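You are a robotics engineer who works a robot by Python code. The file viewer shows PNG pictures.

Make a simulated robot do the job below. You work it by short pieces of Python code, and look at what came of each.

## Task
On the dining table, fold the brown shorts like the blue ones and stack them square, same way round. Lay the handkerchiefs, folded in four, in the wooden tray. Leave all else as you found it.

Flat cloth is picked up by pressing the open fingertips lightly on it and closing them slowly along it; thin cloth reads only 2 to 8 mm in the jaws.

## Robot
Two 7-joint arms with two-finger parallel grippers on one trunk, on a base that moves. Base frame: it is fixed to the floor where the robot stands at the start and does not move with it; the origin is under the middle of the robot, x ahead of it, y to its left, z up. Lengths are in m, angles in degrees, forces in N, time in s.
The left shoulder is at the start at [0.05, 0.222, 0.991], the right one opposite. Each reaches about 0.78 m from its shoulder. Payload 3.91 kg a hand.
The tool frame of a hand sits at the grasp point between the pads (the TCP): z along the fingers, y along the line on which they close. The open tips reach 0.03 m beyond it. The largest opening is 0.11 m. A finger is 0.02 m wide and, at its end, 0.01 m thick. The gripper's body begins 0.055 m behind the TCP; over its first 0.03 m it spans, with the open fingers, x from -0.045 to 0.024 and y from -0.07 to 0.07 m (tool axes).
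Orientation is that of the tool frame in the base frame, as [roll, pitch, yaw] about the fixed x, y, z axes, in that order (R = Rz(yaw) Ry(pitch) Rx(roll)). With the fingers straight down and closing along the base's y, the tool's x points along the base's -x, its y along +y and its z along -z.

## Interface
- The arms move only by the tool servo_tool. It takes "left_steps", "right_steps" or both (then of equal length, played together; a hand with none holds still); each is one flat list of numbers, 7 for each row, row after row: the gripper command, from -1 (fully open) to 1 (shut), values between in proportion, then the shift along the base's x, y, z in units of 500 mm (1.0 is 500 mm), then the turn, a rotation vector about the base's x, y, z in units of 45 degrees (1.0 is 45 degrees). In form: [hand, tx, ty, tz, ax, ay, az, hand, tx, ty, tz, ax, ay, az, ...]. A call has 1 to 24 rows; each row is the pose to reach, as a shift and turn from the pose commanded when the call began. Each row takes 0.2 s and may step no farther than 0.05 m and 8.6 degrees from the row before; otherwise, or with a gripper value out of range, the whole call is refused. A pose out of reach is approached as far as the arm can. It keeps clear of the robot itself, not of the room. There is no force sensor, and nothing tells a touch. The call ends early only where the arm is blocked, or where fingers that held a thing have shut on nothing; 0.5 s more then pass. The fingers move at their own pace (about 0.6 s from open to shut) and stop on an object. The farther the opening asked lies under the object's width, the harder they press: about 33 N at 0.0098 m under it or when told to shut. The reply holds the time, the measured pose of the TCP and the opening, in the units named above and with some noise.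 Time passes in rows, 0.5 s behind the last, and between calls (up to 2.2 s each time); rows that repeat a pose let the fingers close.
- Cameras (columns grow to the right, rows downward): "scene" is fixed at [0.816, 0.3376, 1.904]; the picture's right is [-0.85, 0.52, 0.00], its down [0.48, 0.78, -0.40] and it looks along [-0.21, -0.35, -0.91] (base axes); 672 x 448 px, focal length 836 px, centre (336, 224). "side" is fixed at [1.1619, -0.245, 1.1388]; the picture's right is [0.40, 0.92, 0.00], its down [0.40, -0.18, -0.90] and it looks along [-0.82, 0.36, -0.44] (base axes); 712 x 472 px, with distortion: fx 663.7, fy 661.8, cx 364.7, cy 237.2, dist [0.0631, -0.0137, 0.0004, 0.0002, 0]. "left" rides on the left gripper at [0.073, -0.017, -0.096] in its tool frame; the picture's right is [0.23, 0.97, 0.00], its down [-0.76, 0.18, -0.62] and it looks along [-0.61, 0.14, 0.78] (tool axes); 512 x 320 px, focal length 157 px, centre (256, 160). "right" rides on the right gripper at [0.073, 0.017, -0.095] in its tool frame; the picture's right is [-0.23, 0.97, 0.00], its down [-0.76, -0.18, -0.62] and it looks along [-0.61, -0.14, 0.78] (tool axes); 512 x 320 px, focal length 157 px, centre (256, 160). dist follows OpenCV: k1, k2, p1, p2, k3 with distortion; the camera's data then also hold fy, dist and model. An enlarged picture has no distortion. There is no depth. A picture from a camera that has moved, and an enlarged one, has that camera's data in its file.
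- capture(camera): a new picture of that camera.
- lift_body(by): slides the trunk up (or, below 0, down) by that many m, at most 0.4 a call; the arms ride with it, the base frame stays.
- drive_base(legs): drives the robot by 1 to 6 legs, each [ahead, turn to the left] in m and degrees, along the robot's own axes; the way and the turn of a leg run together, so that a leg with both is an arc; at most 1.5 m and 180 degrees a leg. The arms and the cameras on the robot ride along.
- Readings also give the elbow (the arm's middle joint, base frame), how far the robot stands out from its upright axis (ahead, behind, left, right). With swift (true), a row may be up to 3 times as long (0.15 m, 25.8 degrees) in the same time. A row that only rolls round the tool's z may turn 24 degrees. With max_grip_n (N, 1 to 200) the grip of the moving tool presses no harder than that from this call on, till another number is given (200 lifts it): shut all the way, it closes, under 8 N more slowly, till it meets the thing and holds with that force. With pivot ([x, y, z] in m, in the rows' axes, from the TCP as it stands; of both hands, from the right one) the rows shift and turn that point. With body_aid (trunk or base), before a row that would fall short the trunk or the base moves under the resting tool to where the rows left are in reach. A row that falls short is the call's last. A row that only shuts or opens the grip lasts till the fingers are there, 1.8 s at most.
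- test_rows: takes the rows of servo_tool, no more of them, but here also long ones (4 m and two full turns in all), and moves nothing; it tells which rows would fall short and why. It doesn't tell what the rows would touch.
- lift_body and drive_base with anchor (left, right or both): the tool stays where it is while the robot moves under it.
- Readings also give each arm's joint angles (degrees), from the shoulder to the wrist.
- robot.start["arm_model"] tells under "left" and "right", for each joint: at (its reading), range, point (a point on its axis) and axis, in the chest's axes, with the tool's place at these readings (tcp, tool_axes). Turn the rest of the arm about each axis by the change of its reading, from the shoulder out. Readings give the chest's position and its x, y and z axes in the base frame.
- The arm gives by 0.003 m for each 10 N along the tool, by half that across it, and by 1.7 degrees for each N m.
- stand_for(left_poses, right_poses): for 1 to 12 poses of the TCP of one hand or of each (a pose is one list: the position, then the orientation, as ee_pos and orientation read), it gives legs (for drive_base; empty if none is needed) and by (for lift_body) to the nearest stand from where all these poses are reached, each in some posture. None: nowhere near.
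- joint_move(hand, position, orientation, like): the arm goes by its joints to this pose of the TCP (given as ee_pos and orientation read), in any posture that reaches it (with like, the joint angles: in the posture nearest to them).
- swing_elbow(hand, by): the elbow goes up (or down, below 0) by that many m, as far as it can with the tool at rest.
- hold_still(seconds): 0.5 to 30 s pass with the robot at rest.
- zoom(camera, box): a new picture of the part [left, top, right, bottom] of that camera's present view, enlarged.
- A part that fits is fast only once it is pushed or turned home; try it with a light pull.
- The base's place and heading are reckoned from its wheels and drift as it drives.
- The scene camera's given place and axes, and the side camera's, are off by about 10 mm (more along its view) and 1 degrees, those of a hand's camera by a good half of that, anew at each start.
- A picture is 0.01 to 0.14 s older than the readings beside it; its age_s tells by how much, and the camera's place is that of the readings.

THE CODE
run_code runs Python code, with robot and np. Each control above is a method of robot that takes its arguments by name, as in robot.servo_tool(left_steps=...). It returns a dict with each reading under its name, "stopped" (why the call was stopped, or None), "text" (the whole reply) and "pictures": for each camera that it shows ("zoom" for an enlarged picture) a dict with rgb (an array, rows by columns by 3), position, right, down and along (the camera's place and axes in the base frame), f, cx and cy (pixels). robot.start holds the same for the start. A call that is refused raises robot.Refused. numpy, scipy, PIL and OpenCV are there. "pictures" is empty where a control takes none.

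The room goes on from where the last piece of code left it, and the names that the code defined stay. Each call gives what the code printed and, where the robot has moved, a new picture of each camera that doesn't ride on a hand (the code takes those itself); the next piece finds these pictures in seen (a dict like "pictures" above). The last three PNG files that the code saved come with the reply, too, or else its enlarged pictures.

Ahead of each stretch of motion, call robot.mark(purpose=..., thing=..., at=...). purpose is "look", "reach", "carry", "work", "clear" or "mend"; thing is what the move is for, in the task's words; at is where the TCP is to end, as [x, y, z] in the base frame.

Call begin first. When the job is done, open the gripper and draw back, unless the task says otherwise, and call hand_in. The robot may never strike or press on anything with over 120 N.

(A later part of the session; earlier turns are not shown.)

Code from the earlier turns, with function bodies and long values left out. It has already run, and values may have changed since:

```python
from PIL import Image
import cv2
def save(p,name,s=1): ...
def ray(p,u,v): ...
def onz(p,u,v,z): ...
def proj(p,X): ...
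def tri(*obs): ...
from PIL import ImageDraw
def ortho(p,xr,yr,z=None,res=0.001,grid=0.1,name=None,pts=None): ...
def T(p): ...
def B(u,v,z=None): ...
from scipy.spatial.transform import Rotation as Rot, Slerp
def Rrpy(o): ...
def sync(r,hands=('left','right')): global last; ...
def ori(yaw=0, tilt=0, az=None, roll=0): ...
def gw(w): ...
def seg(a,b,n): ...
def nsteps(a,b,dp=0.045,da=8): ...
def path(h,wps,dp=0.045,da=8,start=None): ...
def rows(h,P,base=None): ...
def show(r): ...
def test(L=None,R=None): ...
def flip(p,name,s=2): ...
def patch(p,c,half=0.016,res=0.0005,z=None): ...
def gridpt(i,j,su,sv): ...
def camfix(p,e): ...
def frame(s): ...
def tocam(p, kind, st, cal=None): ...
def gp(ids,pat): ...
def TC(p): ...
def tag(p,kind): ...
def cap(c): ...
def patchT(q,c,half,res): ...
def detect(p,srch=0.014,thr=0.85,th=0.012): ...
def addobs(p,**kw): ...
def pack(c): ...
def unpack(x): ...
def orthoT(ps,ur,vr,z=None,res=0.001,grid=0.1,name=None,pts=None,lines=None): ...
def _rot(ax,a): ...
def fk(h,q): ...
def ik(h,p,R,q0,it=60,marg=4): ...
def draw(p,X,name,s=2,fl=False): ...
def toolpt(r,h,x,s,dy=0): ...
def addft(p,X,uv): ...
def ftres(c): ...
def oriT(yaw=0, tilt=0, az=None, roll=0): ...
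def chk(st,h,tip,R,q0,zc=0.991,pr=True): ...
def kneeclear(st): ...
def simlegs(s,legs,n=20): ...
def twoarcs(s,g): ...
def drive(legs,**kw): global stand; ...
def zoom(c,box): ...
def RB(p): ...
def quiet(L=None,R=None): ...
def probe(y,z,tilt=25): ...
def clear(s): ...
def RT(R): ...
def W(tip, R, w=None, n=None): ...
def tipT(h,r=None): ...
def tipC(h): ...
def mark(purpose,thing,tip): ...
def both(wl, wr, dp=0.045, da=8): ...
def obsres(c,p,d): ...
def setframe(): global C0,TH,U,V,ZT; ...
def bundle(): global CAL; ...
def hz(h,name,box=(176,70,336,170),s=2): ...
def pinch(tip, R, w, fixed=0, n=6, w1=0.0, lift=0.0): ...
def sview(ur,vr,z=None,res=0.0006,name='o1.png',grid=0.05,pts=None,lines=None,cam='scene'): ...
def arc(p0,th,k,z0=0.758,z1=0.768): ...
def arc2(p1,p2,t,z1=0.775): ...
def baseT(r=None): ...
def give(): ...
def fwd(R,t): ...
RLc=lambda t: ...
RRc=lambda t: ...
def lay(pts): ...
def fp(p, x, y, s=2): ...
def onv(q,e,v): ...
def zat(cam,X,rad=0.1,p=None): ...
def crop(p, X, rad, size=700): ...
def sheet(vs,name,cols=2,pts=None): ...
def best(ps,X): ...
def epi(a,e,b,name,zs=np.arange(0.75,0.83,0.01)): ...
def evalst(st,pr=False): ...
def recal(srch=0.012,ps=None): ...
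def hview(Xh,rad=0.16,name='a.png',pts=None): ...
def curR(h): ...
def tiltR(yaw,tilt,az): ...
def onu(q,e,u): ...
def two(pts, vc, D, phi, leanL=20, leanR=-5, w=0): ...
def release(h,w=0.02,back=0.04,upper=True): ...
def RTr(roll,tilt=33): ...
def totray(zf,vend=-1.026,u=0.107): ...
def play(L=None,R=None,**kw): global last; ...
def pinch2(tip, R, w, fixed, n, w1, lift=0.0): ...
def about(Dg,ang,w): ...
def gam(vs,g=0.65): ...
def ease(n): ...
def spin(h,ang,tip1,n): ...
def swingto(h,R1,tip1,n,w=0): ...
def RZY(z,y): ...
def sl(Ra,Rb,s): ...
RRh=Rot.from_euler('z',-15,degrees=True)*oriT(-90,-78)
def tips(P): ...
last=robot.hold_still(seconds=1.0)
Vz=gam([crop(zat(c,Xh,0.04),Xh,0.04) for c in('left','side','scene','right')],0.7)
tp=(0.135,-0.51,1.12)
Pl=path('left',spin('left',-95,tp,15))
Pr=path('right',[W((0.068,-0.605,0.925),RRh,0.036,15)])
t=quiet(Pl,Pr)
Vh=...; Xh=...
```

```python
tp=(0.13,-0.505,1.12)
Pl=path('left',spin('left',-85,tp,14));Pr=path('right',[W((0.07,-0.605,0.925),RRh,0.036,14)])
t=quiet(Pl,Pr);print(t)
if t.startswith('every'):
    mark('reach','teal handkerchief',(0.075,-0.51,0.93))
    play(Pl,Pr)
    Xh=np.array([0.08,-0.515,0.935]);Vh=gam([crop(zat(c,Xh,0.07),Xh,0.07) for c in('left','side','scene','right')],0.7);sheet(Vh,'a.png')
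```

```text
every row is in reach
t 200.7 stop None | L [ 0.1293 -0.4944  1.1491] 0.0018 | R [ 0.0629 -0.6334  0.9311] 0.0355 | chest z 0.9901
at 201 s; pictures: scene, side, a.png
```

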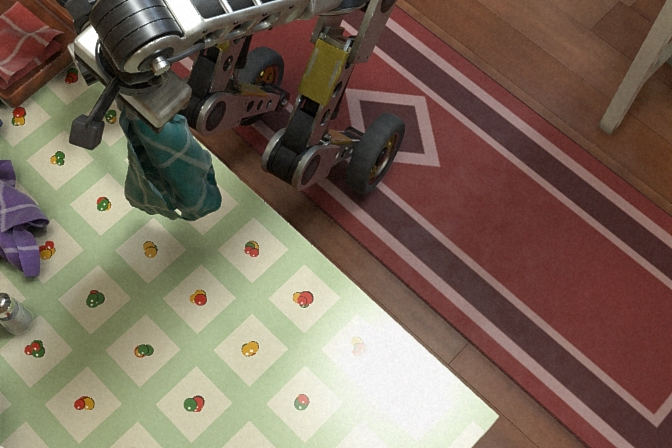

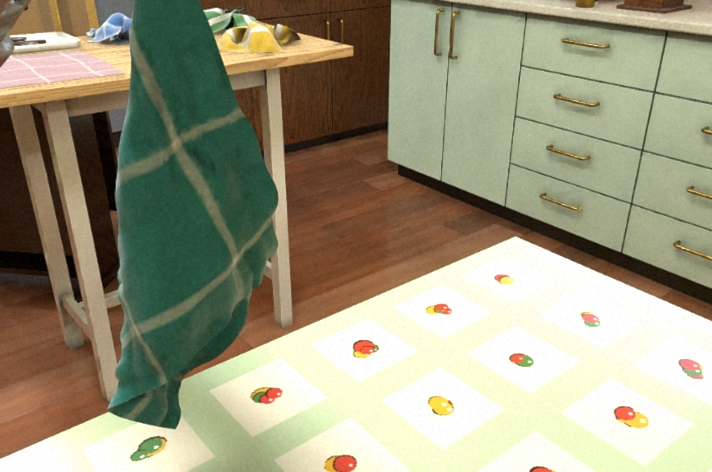

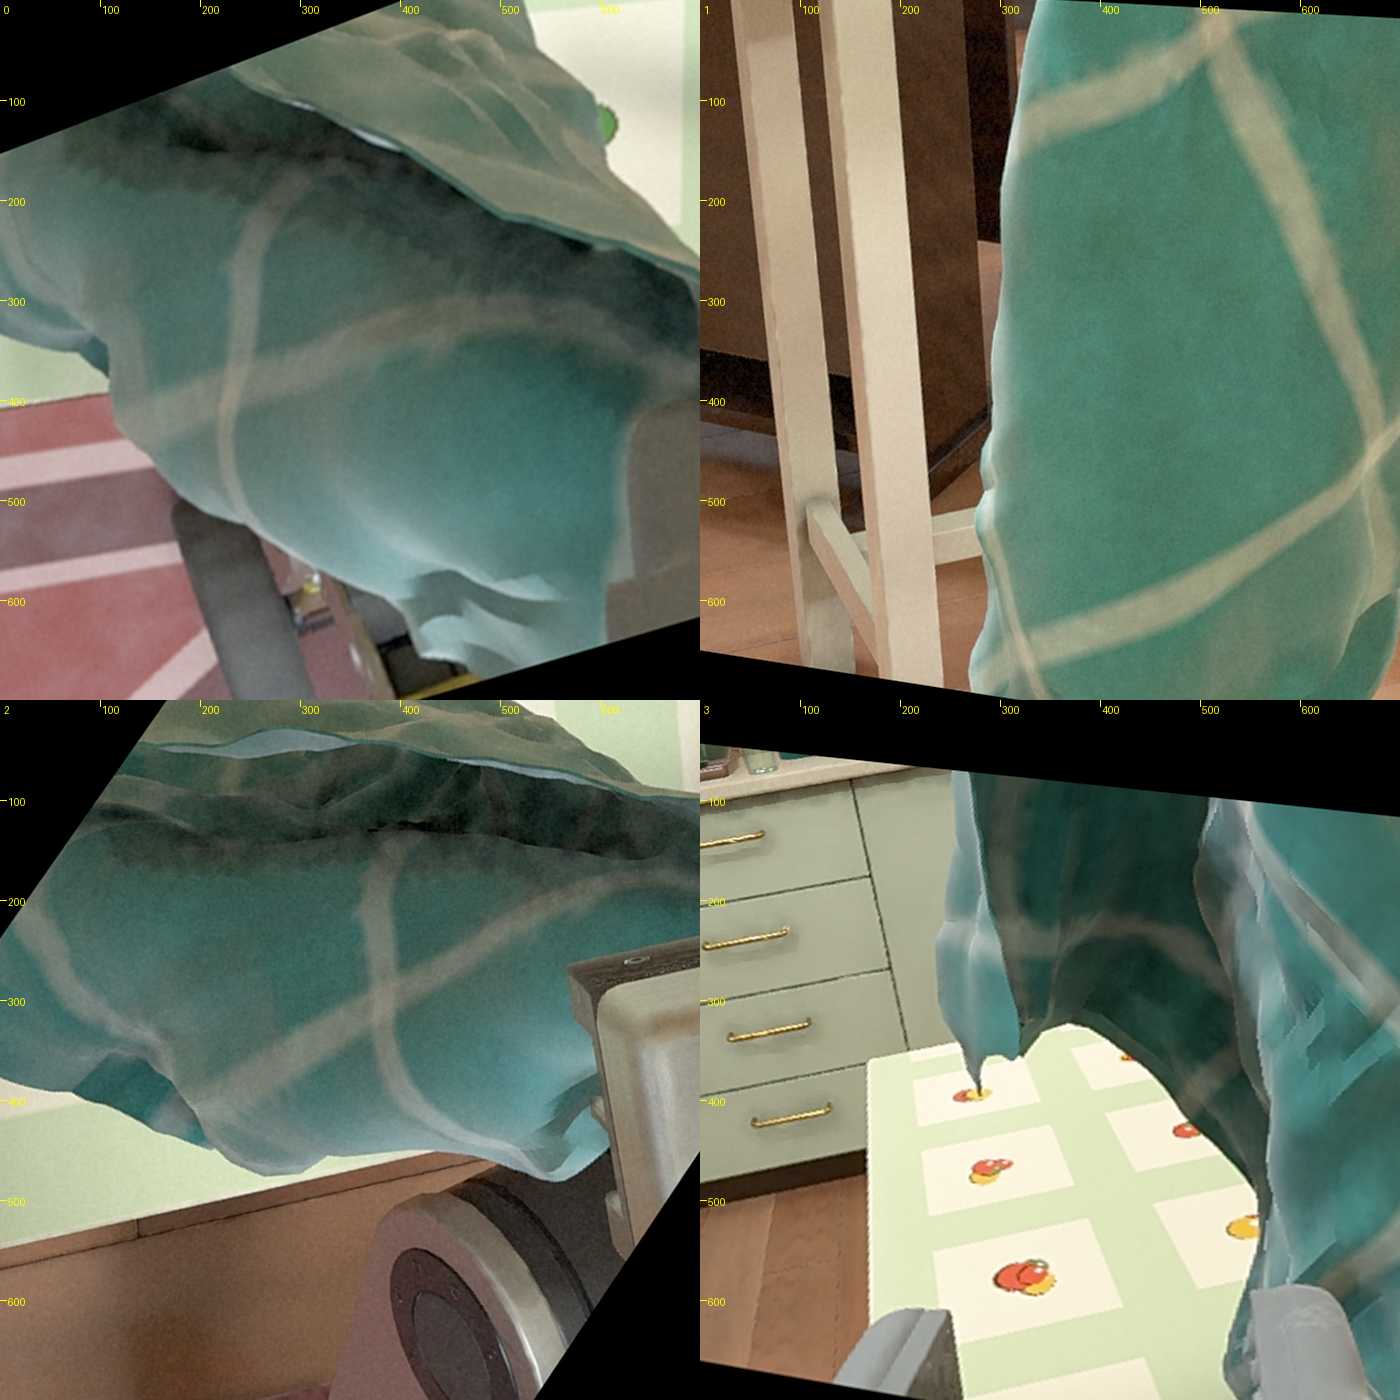

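```python
pr=np.array([(0.0742,-0.5146,0.9337),(0.0675,-0.495,0.920),(0.0744,-0.5094,0.956),(0.0616,-0.469,0.945)])
Xh=np.array([0.075,-0.51,0.935]);Vh=gam([crop(zat(c,Xh,0.05),Xh,0.05) for c in('right',)]+[crop(zat(c,Xh,0.12),Xh,0.12) for c in('scene',)],0.6);sheet(Vh,'a.png',pts=pr)
print(Vh[0]['position'])
```

```text
[ 0.0589 -0.7122  1.0113]
at 201 s; pictures: a.png
```

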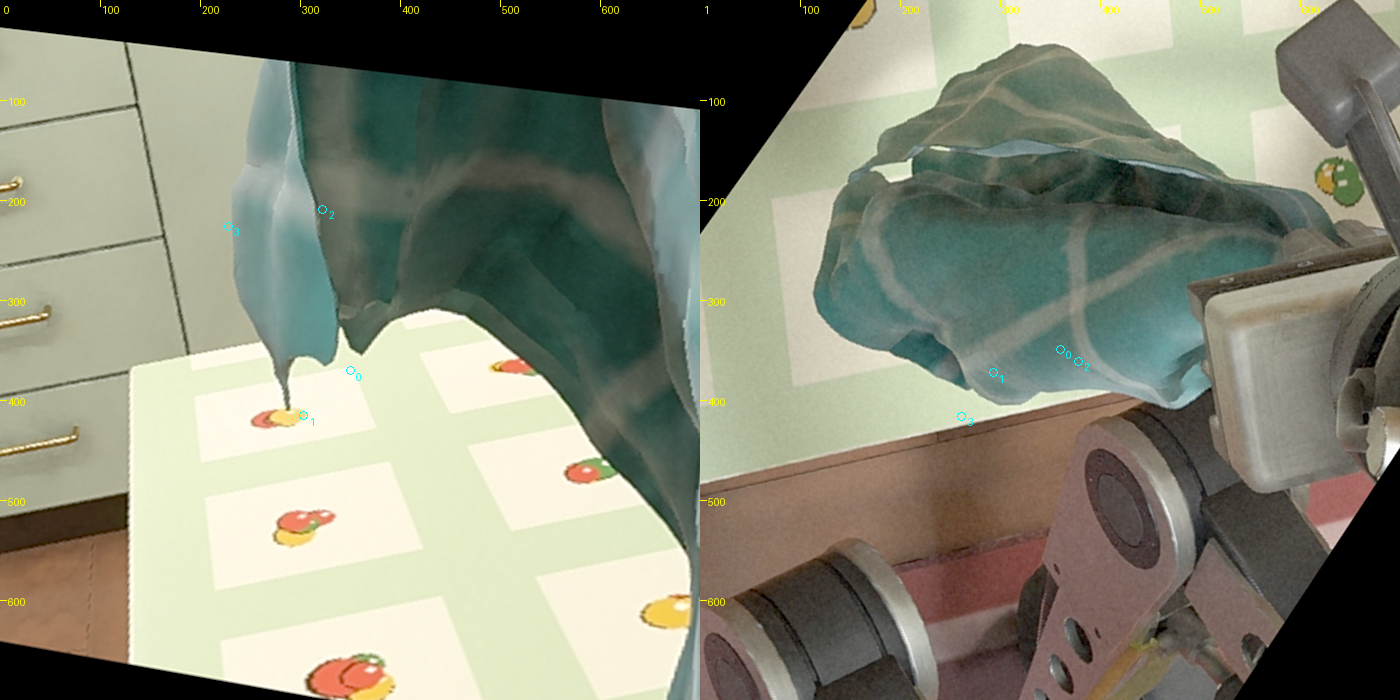

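```python
RC3=Rot.from_euler('z',8,degrees=True)*oriT(-90,-84)
tC3=np.array([0.0665,-0.490,0.9345])
Pr=path('right',[W(tC3-RC3.apply([0,0,0.05]),RC3,0.032,3),W(tC3,RC3,0.032,3),W(tC3,RC3,0.032,1)])
Pc=path('right',[W(tC3,RC3,0.018,1),W(tC3,RC3,0.008,1),W(tC3,RC3,0,1)],start=Pr[-1])
t=quiet(R=Pr+Pc);print(t)
if t.startswith('every'):
    play(R=Pr+Pc)
    Xh=tC3;Vh=gam([crop(zat(c,Xh,0.06),Xh,0.06) for c in('right','side')],0.6);sheet(Vh,'a.png')
```

```text
every row is in reach
t 203.8 stop None | L [ 0.1293 -0.4943  1.1489] 0.0018 | R [ 0.071  -0.5192  0.9375] 0.0018 | chest z 0.9901
at 204 s; pictures: scene, side, a.png
```

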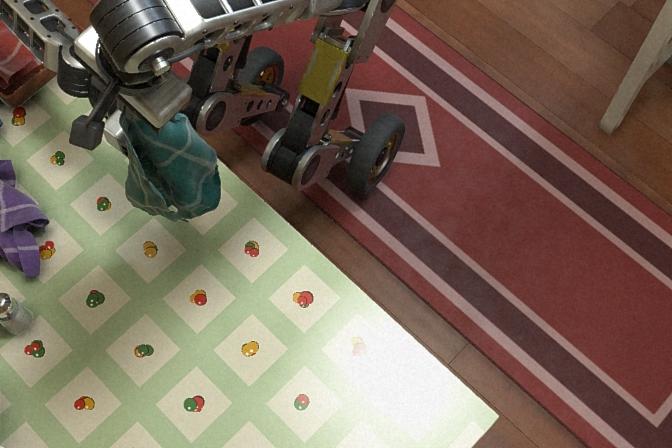

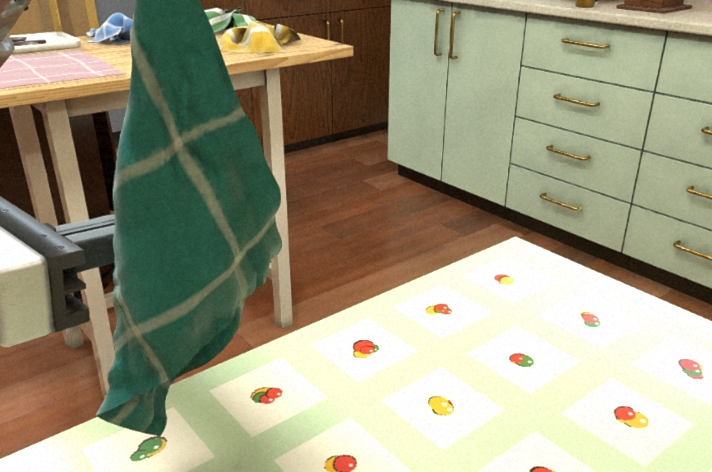

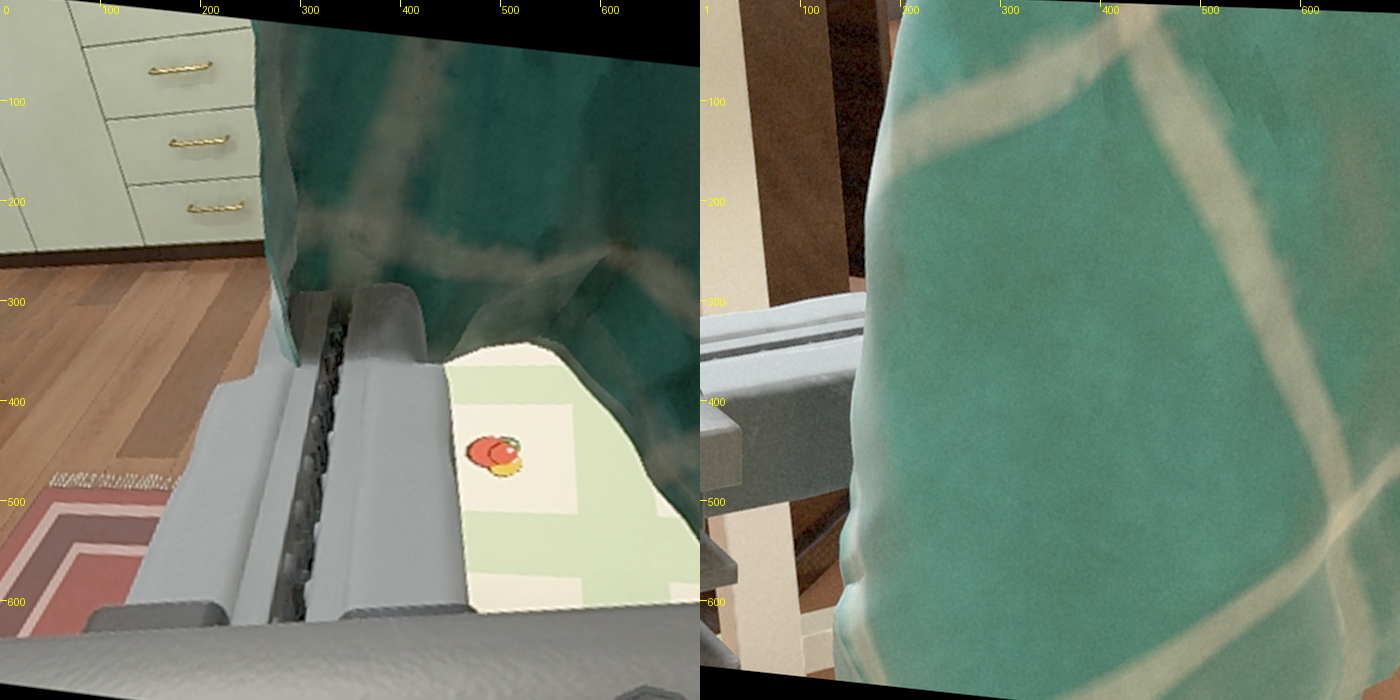

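```python
def onplane(v,x,y,p0,n):
    d=v['along']+v['right']*(x-v['cx'])/v['f']+v['down']*(y-v['cy'])/v['f'];t=((np.array(p0)-v['position'])@n)/(d@n);return v['position']+t*d
tr=tipT('right');Rr=curR('right')
for xy in[(298,365),(272,290),(262,200),(345,285)]:
    x=onplane(Vh[0],*xy,tr,Rr.apply([0,1,0]));print(xy,x,Rr.inv().apply(x-tr))
Xh=tr-Rr.apply([0,0,0.012]);Vz=gam([crop(zat(c,Xh,0.03),Xh,0.03) for c in('right',)],0.5);sheet(Vz,'a.png',cols=1,pts=[tr+Rr.apply([x,0,z]) for x in(0.01,0.02,0.03) for z in(0,-0.02)])
```

```text
(298, 365) [ 0.0727 -0.5316  0.9607] [ 0.0218 -0.     -0.0449]
(272, 290) [ 0.0732 -0.5356  0.9725] [ 0.0331  0.     -0.0501]
(262, 200) [ 0.0726 -0.5314  0.9802] [ 0.0412  0.     -0.0467]
(345, 285) [ 0.0661 -0.4848  0.9443] [ 0.0105 -0.      0.0039]
at 205 s; pictures: a.png
```

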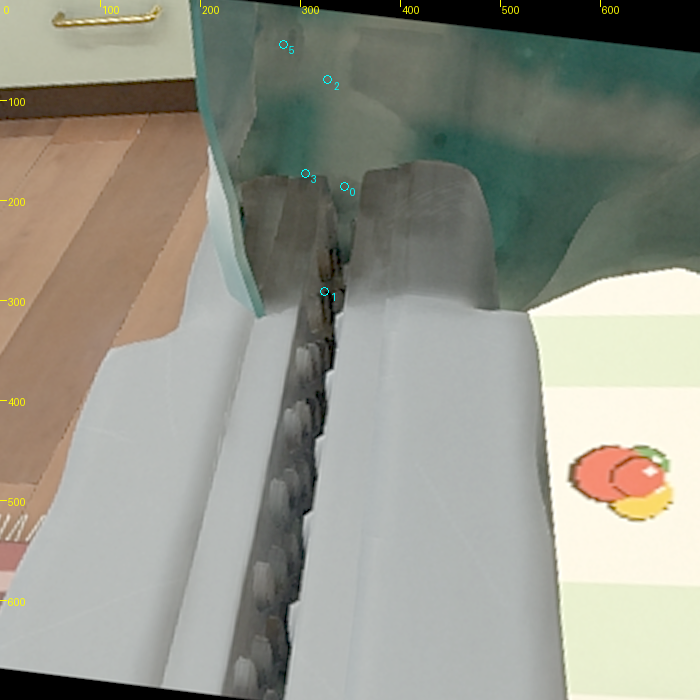

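```python
RLs=fwd(oriT(-86,10),15);RRs=fwd(oriT(-86,-15),15)
Rl0=curR('left');Rr0=curR('right')
wl=[W((0.125,-0.485,1.11),sl(Rl0,RLs,.33),0),W((0.11,-0.455,1.085),sl(Rl0,RLs,.66),0),W((0.085,-0.44,1.05),RLs,0)]
wr=[W((0.08,-0.555,0.945),sl(Rr0,RRs,.3),0),W((0.09,-0.61,0.99),sl(Rr0,RRs,.62),0),W((0.095,-0.63,1.05),RRs,0)]
Pl,Pr=both(wl,wr,dp=0.03)
print(np.linalg.norm(tips(Pl)-tips(Pr),axis=1).round(3))
t=quiet(Pl,Pr);print(t)
if t.startswith('every'):
    mark('work','teal handkerchief',(0.095,-0.63,1.05))
    play(Pl,Pr)
    Xh=np.array([0.09,-0.535,0.95]);Vh=gam([crop(zat(c,Xh,0.17),Xh,0.17) for c in('left','side','scene','right')],0.7);sheet(Vh,'a.png')
    Xg=tipT('right');Xl=tipT('left')
    sheet(gam([crop(zat('right',Xg,0.05),Xg,0.05),crop(zat('scene',Xg,0.06),Xg,0.06),crop(zat('side',Xl,0.06),Xl,0.06),crop(zat('left',Xg,0.06),Xg,0.06)]),'b.png')
```

```text
[0.19  0.186 0.184 0.185 0.178 0.175 0.177 0.183 0.179 0.179 0.183 0.19 ]
every row is in reach
t 208.1 stop None | L [ 0.0765 -0.4347  1.0784] 0.0018 | R [ 0.0887 -0.6378  1.0782] 0.0018 | chest z 0.9911
at 209 s; pictures: scene, side, a.png, b.png
```

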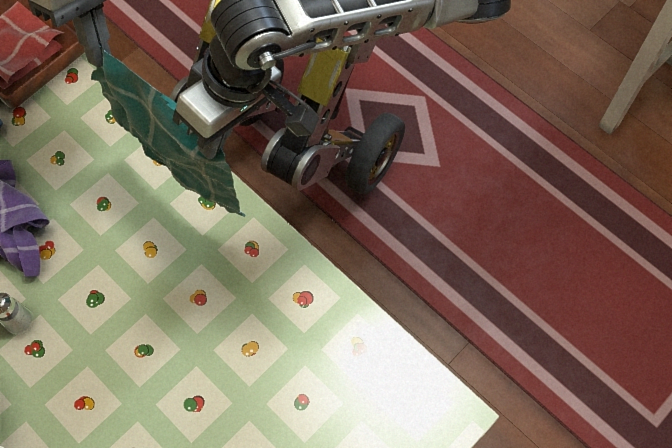

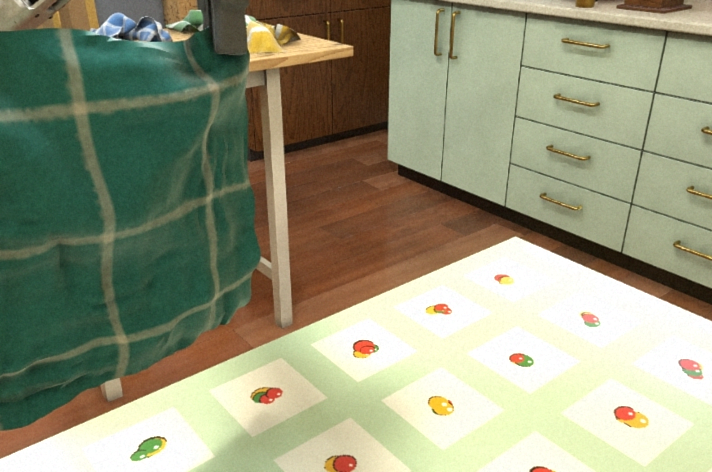

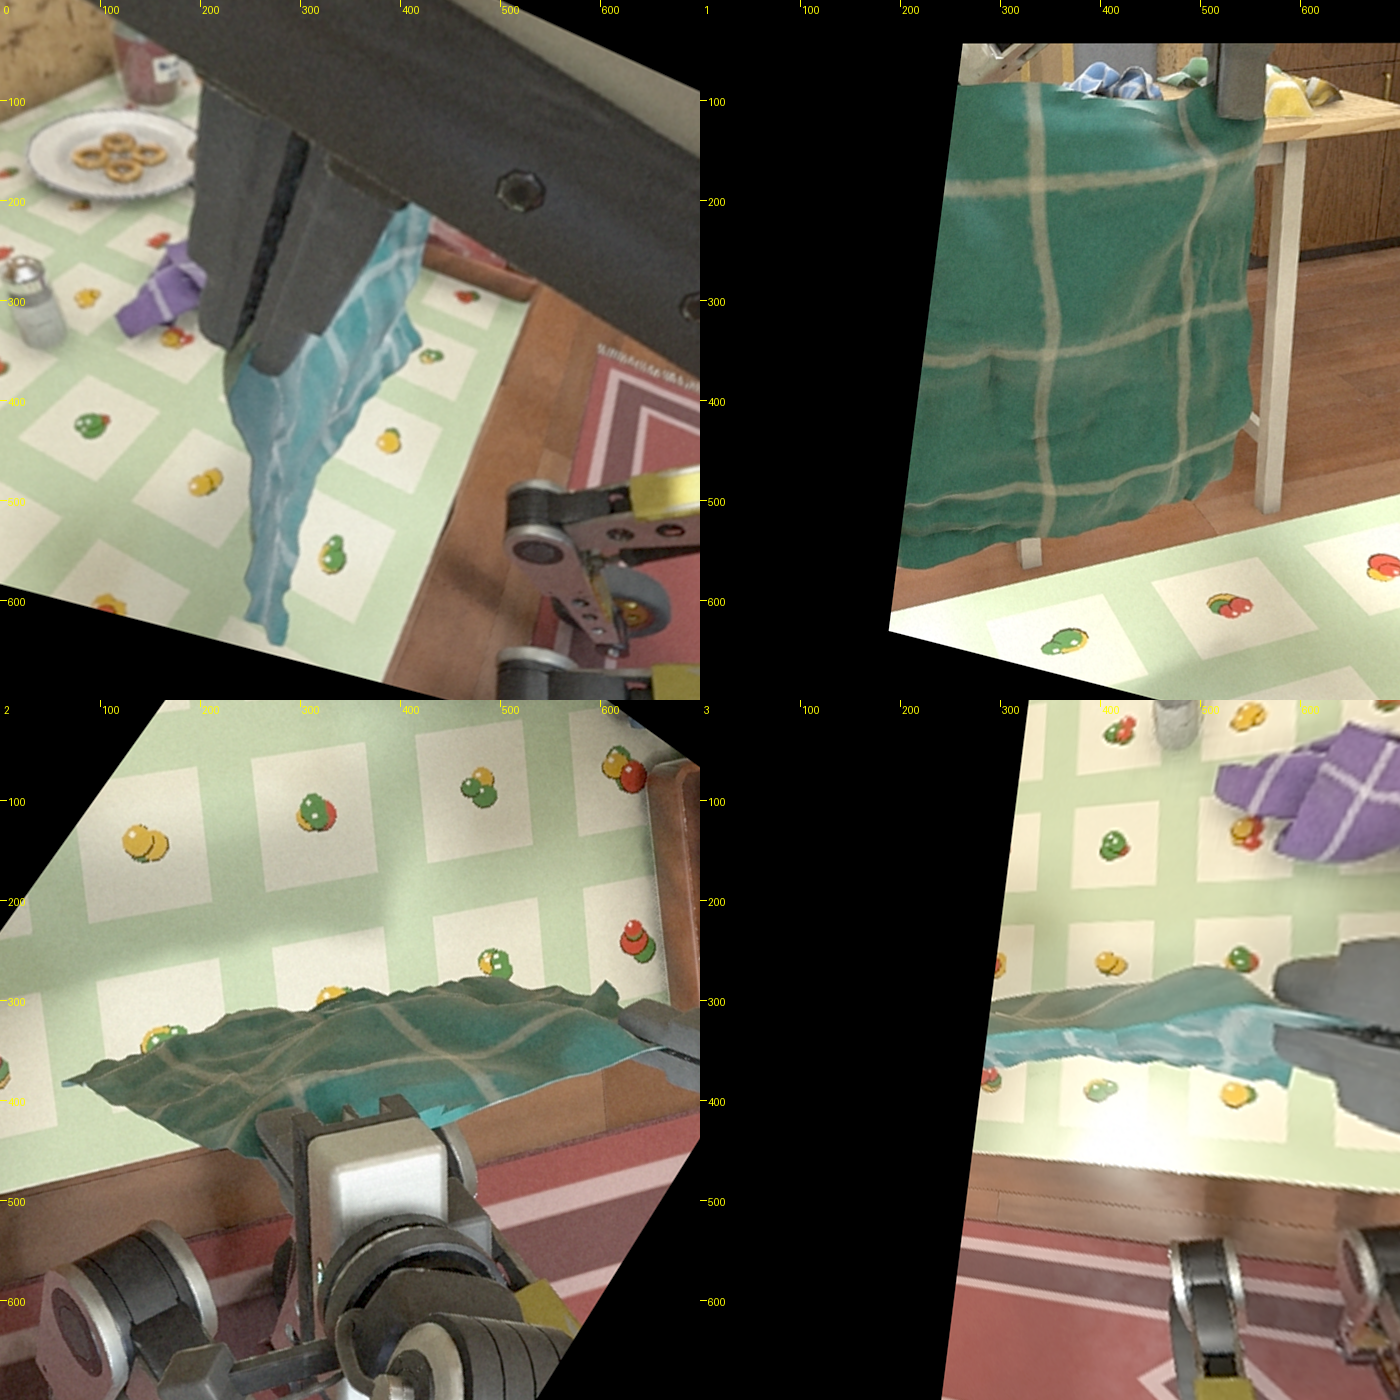

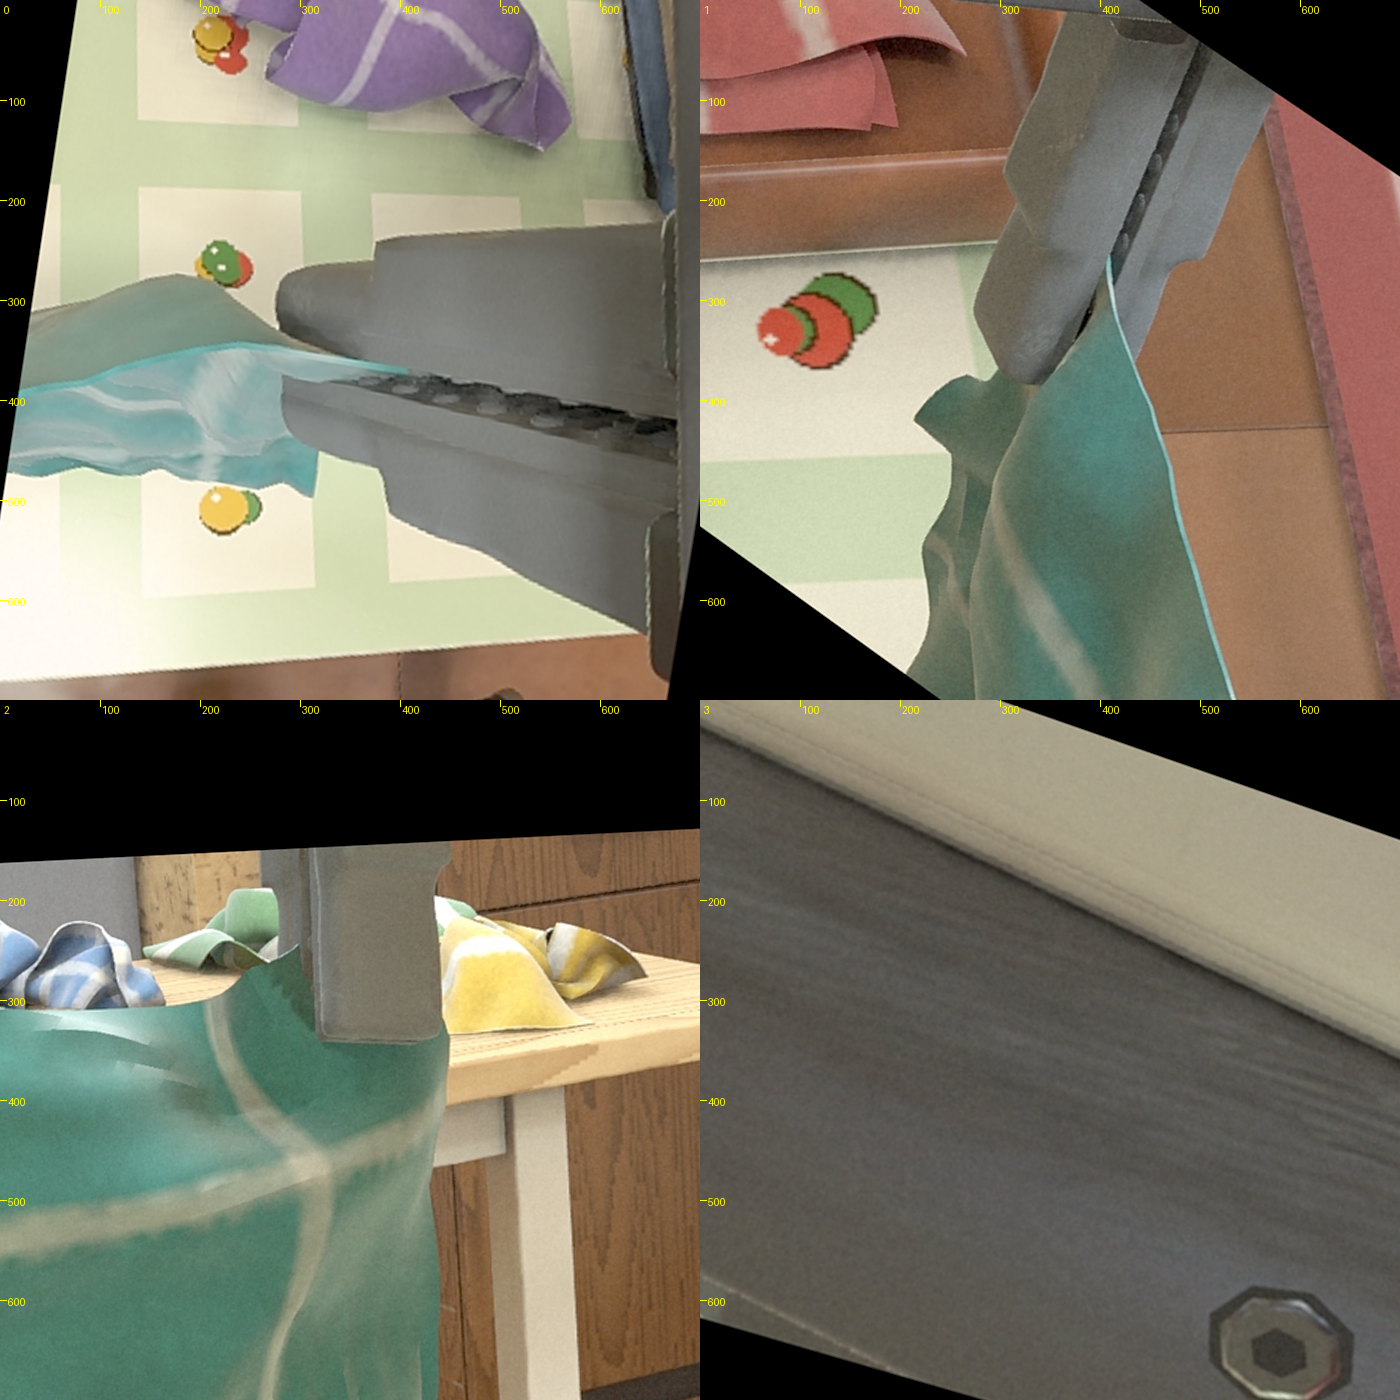

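```python
Xh=np.array([0.09,-0.535,0.95]);Vh=gam([crop(zat(c,Xh,0.15),Xh,0.15) for c in('side','scene')],0.7);sheet(Vh,'a.png')
print(tipT('left'),tipT('right'))
ps=[cap('side')]
q=TC(ps[0])
# view on the vertical plane through both hands
a,b=tipT('left'),tipT('right');vv=np.arange(-0.38,-0.70,-0.0005);zz=np.arange(1.10,0.78,-0.0005)
A,Z=np.meshgrid(vv,zz);Uu=a[0]+(A-a[1])*(b[0]-a[0])/(b[1]-a[1])
uv=proj(q,np.c_[Uu.ravel(),A.ravel(),Z.ravel()])
im=cv2.remap(ps[0]['rgb'],(uv[:,0]-.5).reshape(A.shape).astype(np.float32),(uv[:,1]-.5).reshape(A.shape).astype(np.float32),cv2.INTER_CUBIC)
I=Image.fromarray(np.clip(255*(im/255.)**0.6,0,255).astype(np.uint8)).resize((1280,1280));d=ImageDraw.Draw(I)
for k in range(0,17):
    d.line([(k*80,0),(k*80,1280)],fill=(0,0,255));d.text((k*80+2,2),'%.2f'%(-0.38-0.02*k),fill=(255,0,255));d.line([(0,k*80),(1280,k*80)],fill=(0,0,255));d.text((2,k*80+2),'%.2f'%(1.10-0.02*k),fill=(255,0,255))
I.save('b.png')
```

```text
[ 0.0846 -0.44    1.05  ] [ 0.0958 -0.6301  1.0501]
at 210 s; pictures: a.png, b.png
```

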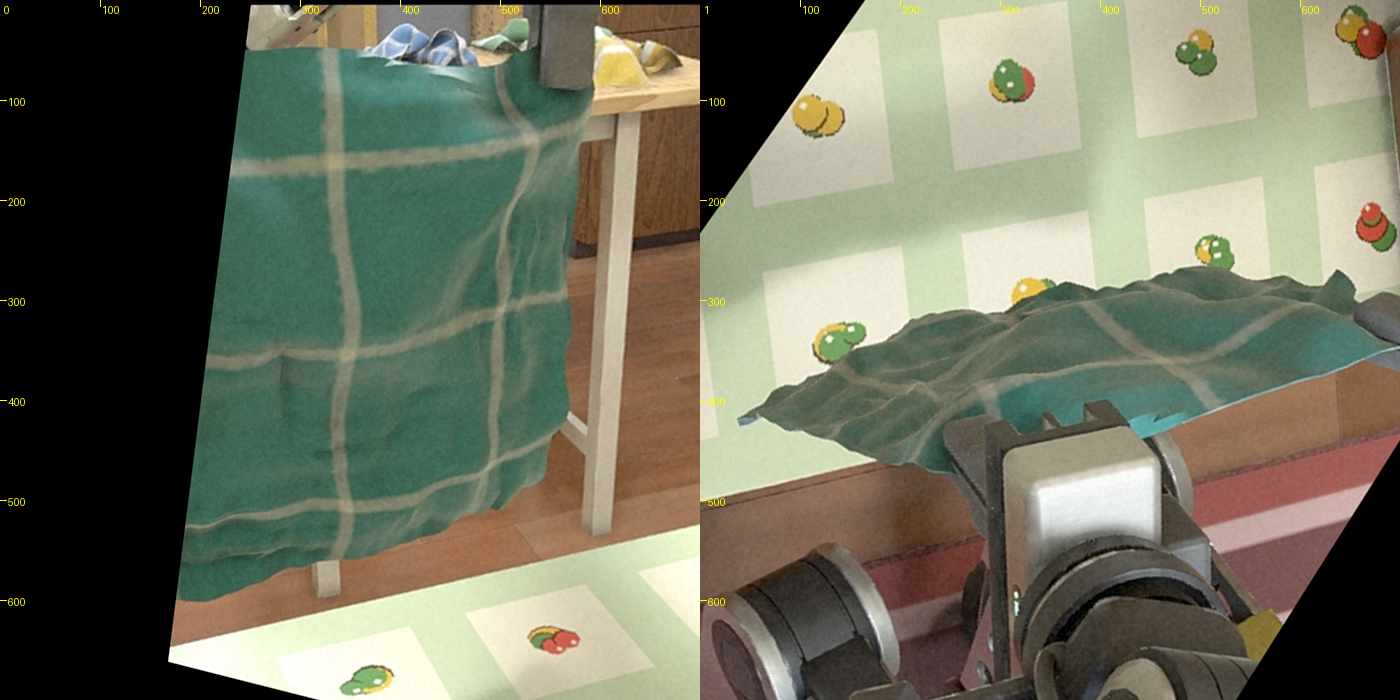

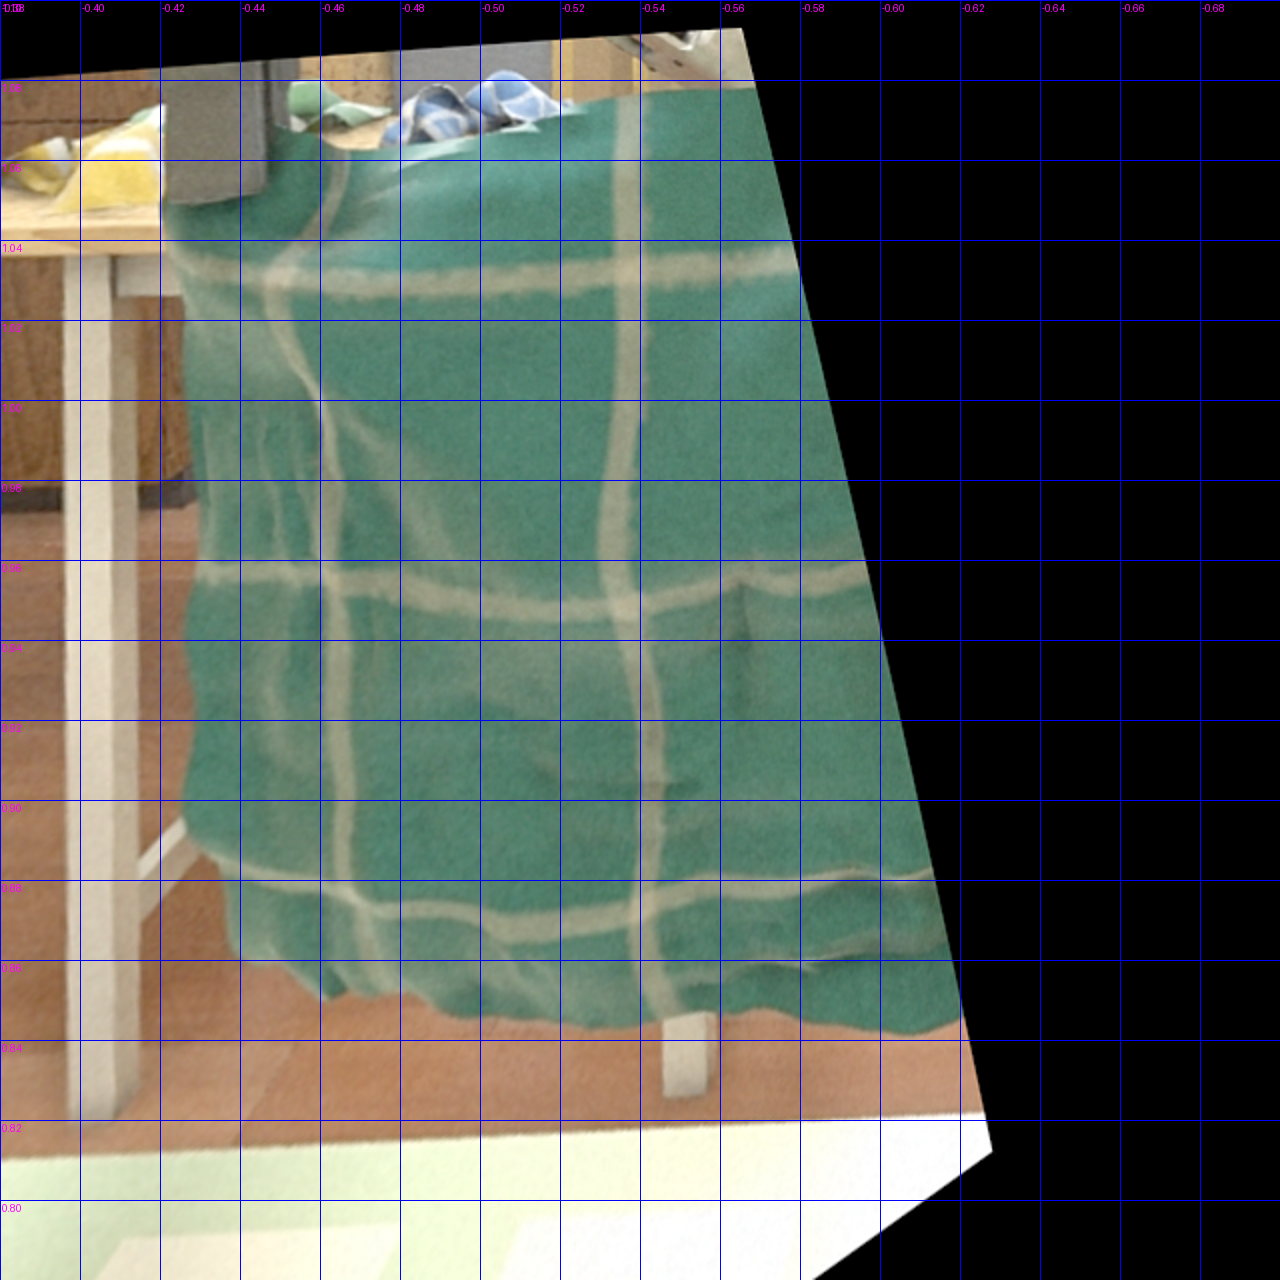

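```python
wl,wr=two([(0.02,1.02,15),(-0.035,0.97,12),(-0.035,0.92,10),(0.05,0.905,8),(0.14,0.872,8),(0.212,0.823,8)],-0.538,0.203,4,leanL=12,leanR=-12)
Pl,Pr=both(wl,wr,dp=0.03)
r=test(Pl,Pr);print(len(Pl))
if r['text'].startswith('every'):
    mark('work','teal handkerchief',(0.22,-0.63,0.823))
    play(Pl,Pr);give()
    ps=sview((-0.02,0.28),(-0.72,-0.36),res=0.0004,grid=0.02,name='a.png')
    Xh=np.array([0.1,-0.54,0.77]);Vh=gam([crop(zat(c,Xh,0.17),Xh,0.17) for c in('left','right')],0.7);sheet(Vh,'b.png')
```

```text
every row is in reach
18
t 213.9 stop None | L [ 0.1996 -0.4227  0.8523] 0.0018 | R [ 0.2159 -0.6381  0.8513] 0.0018 | chest z 0.9909
left [ 0.2041 -0.4288  0.8233] [-0.563   0.1488  0.2664] [-0.2  -0.09 -0.  ]
right [ 0.2196 -0.6317  0.8222] [ 0.8199 -0.2881 -0.7615] [-0.09 -0.27 -0.14]
at 214 s; pictures: scene, side, a.png, b.png
```

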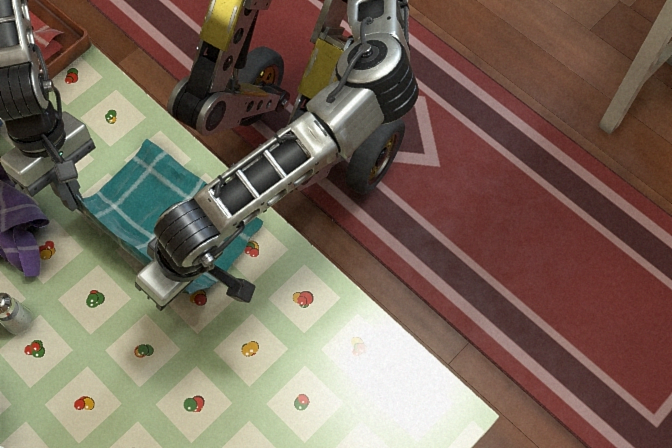

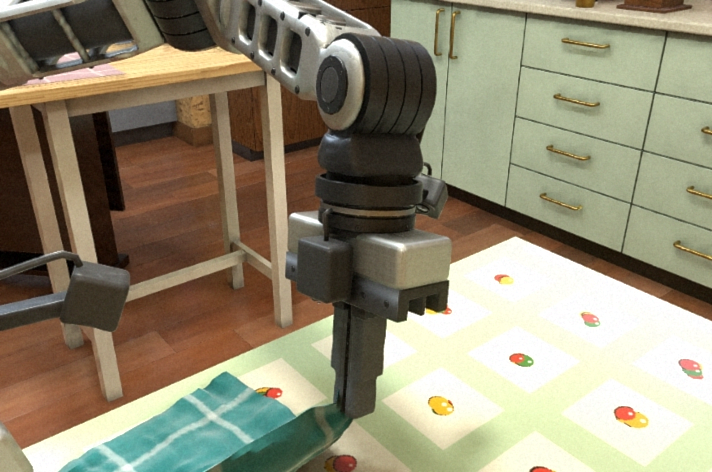

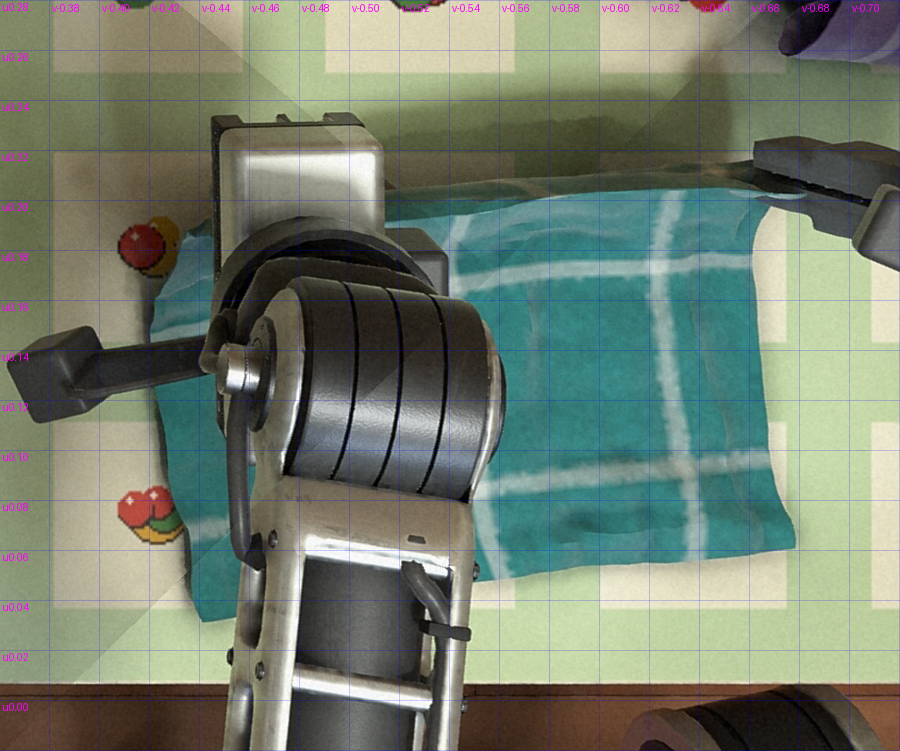

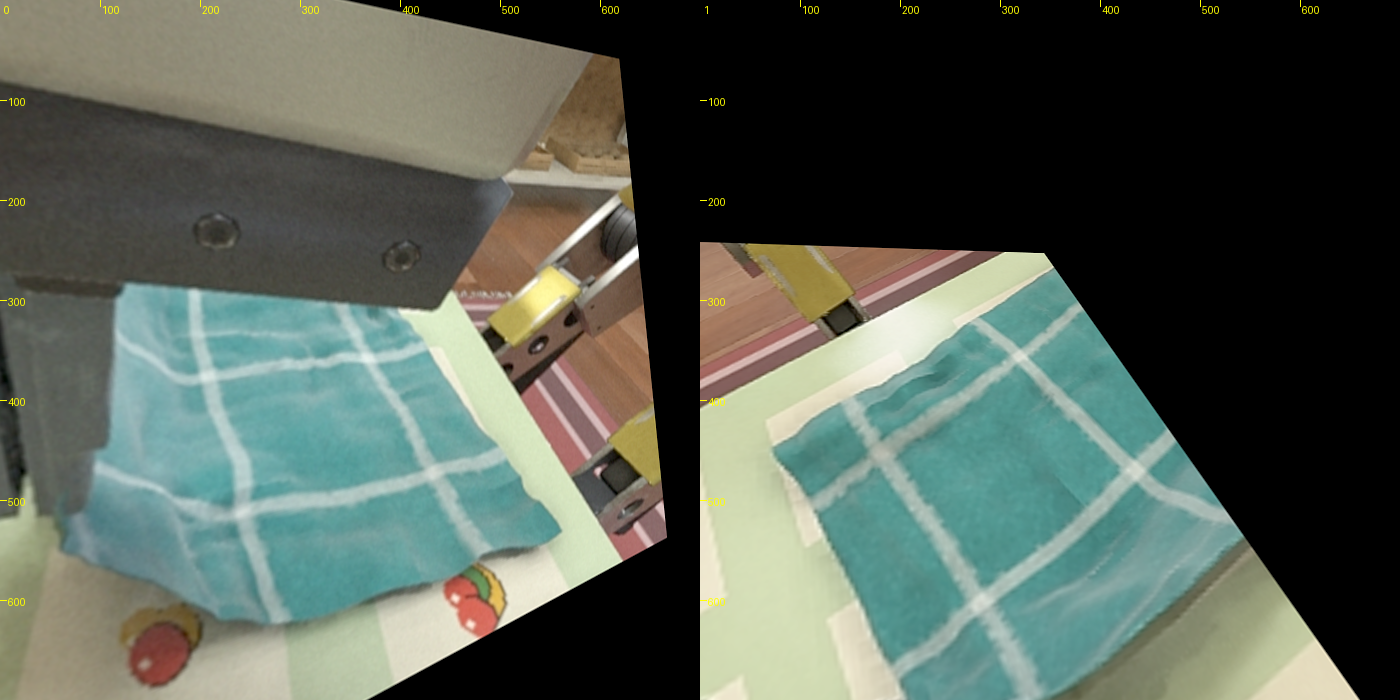

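```python
wl,wr=two([(0.195,0.848,16),(0.153,0.845,26),(0.109,0.815,38),(0.079,0.783,46),(0.068,0.769,48)],-0.5487,0.205,7.2,leanL=12,leanR=-10)
Pl,Pr=both(wl,wr,dp=0.03)
r=test(Pl,Pr);print(len(Pl))
if r['text'].startswith('every'):
    mark('work','teal handkerchief',(0.08,-0.655,0.769))
    play(Pl,Pr);give()
    ps=sview((-0.02,0.24),(-0.72,-0.38),res=0.0004,grid=0.02,name='a.png')
    Xh=np.array([0.08,-0.44,0.76]);Xg=np.array([0.08,-0.64,0.76]);Vh=gam([crop(zat('left',Xh,0.08),Xh,0.08),crop(zat('right',Xg,0.08),Xg,0.08),crop(zat('side',Xh,0.08),Xh,0.08),crop(zat('scene',Xg,0.08),Xg,0.08)],0.7);sheet(Vh,'b.png')
```

```text
every row is in reach
9
t 216.3 stop None | L [ 0.0324 -0.4481  0.7888] 0.0018 | R [ 0.0601 -0.6623  0.7895] 0.0018 | chest z 0.9901
left [ 0.0548 -0.4516  0.7692] [-0.6093 -0.6062  0.1975] [-0.08 -0.09 -0.11]
right [ 0.0813 -0.6544  0.7699] [0.1992 0.0479 0.8783] [ 0.29 -0.25 -0.01]
at 216 s; pictures: scene, side, a.png, b.png
```

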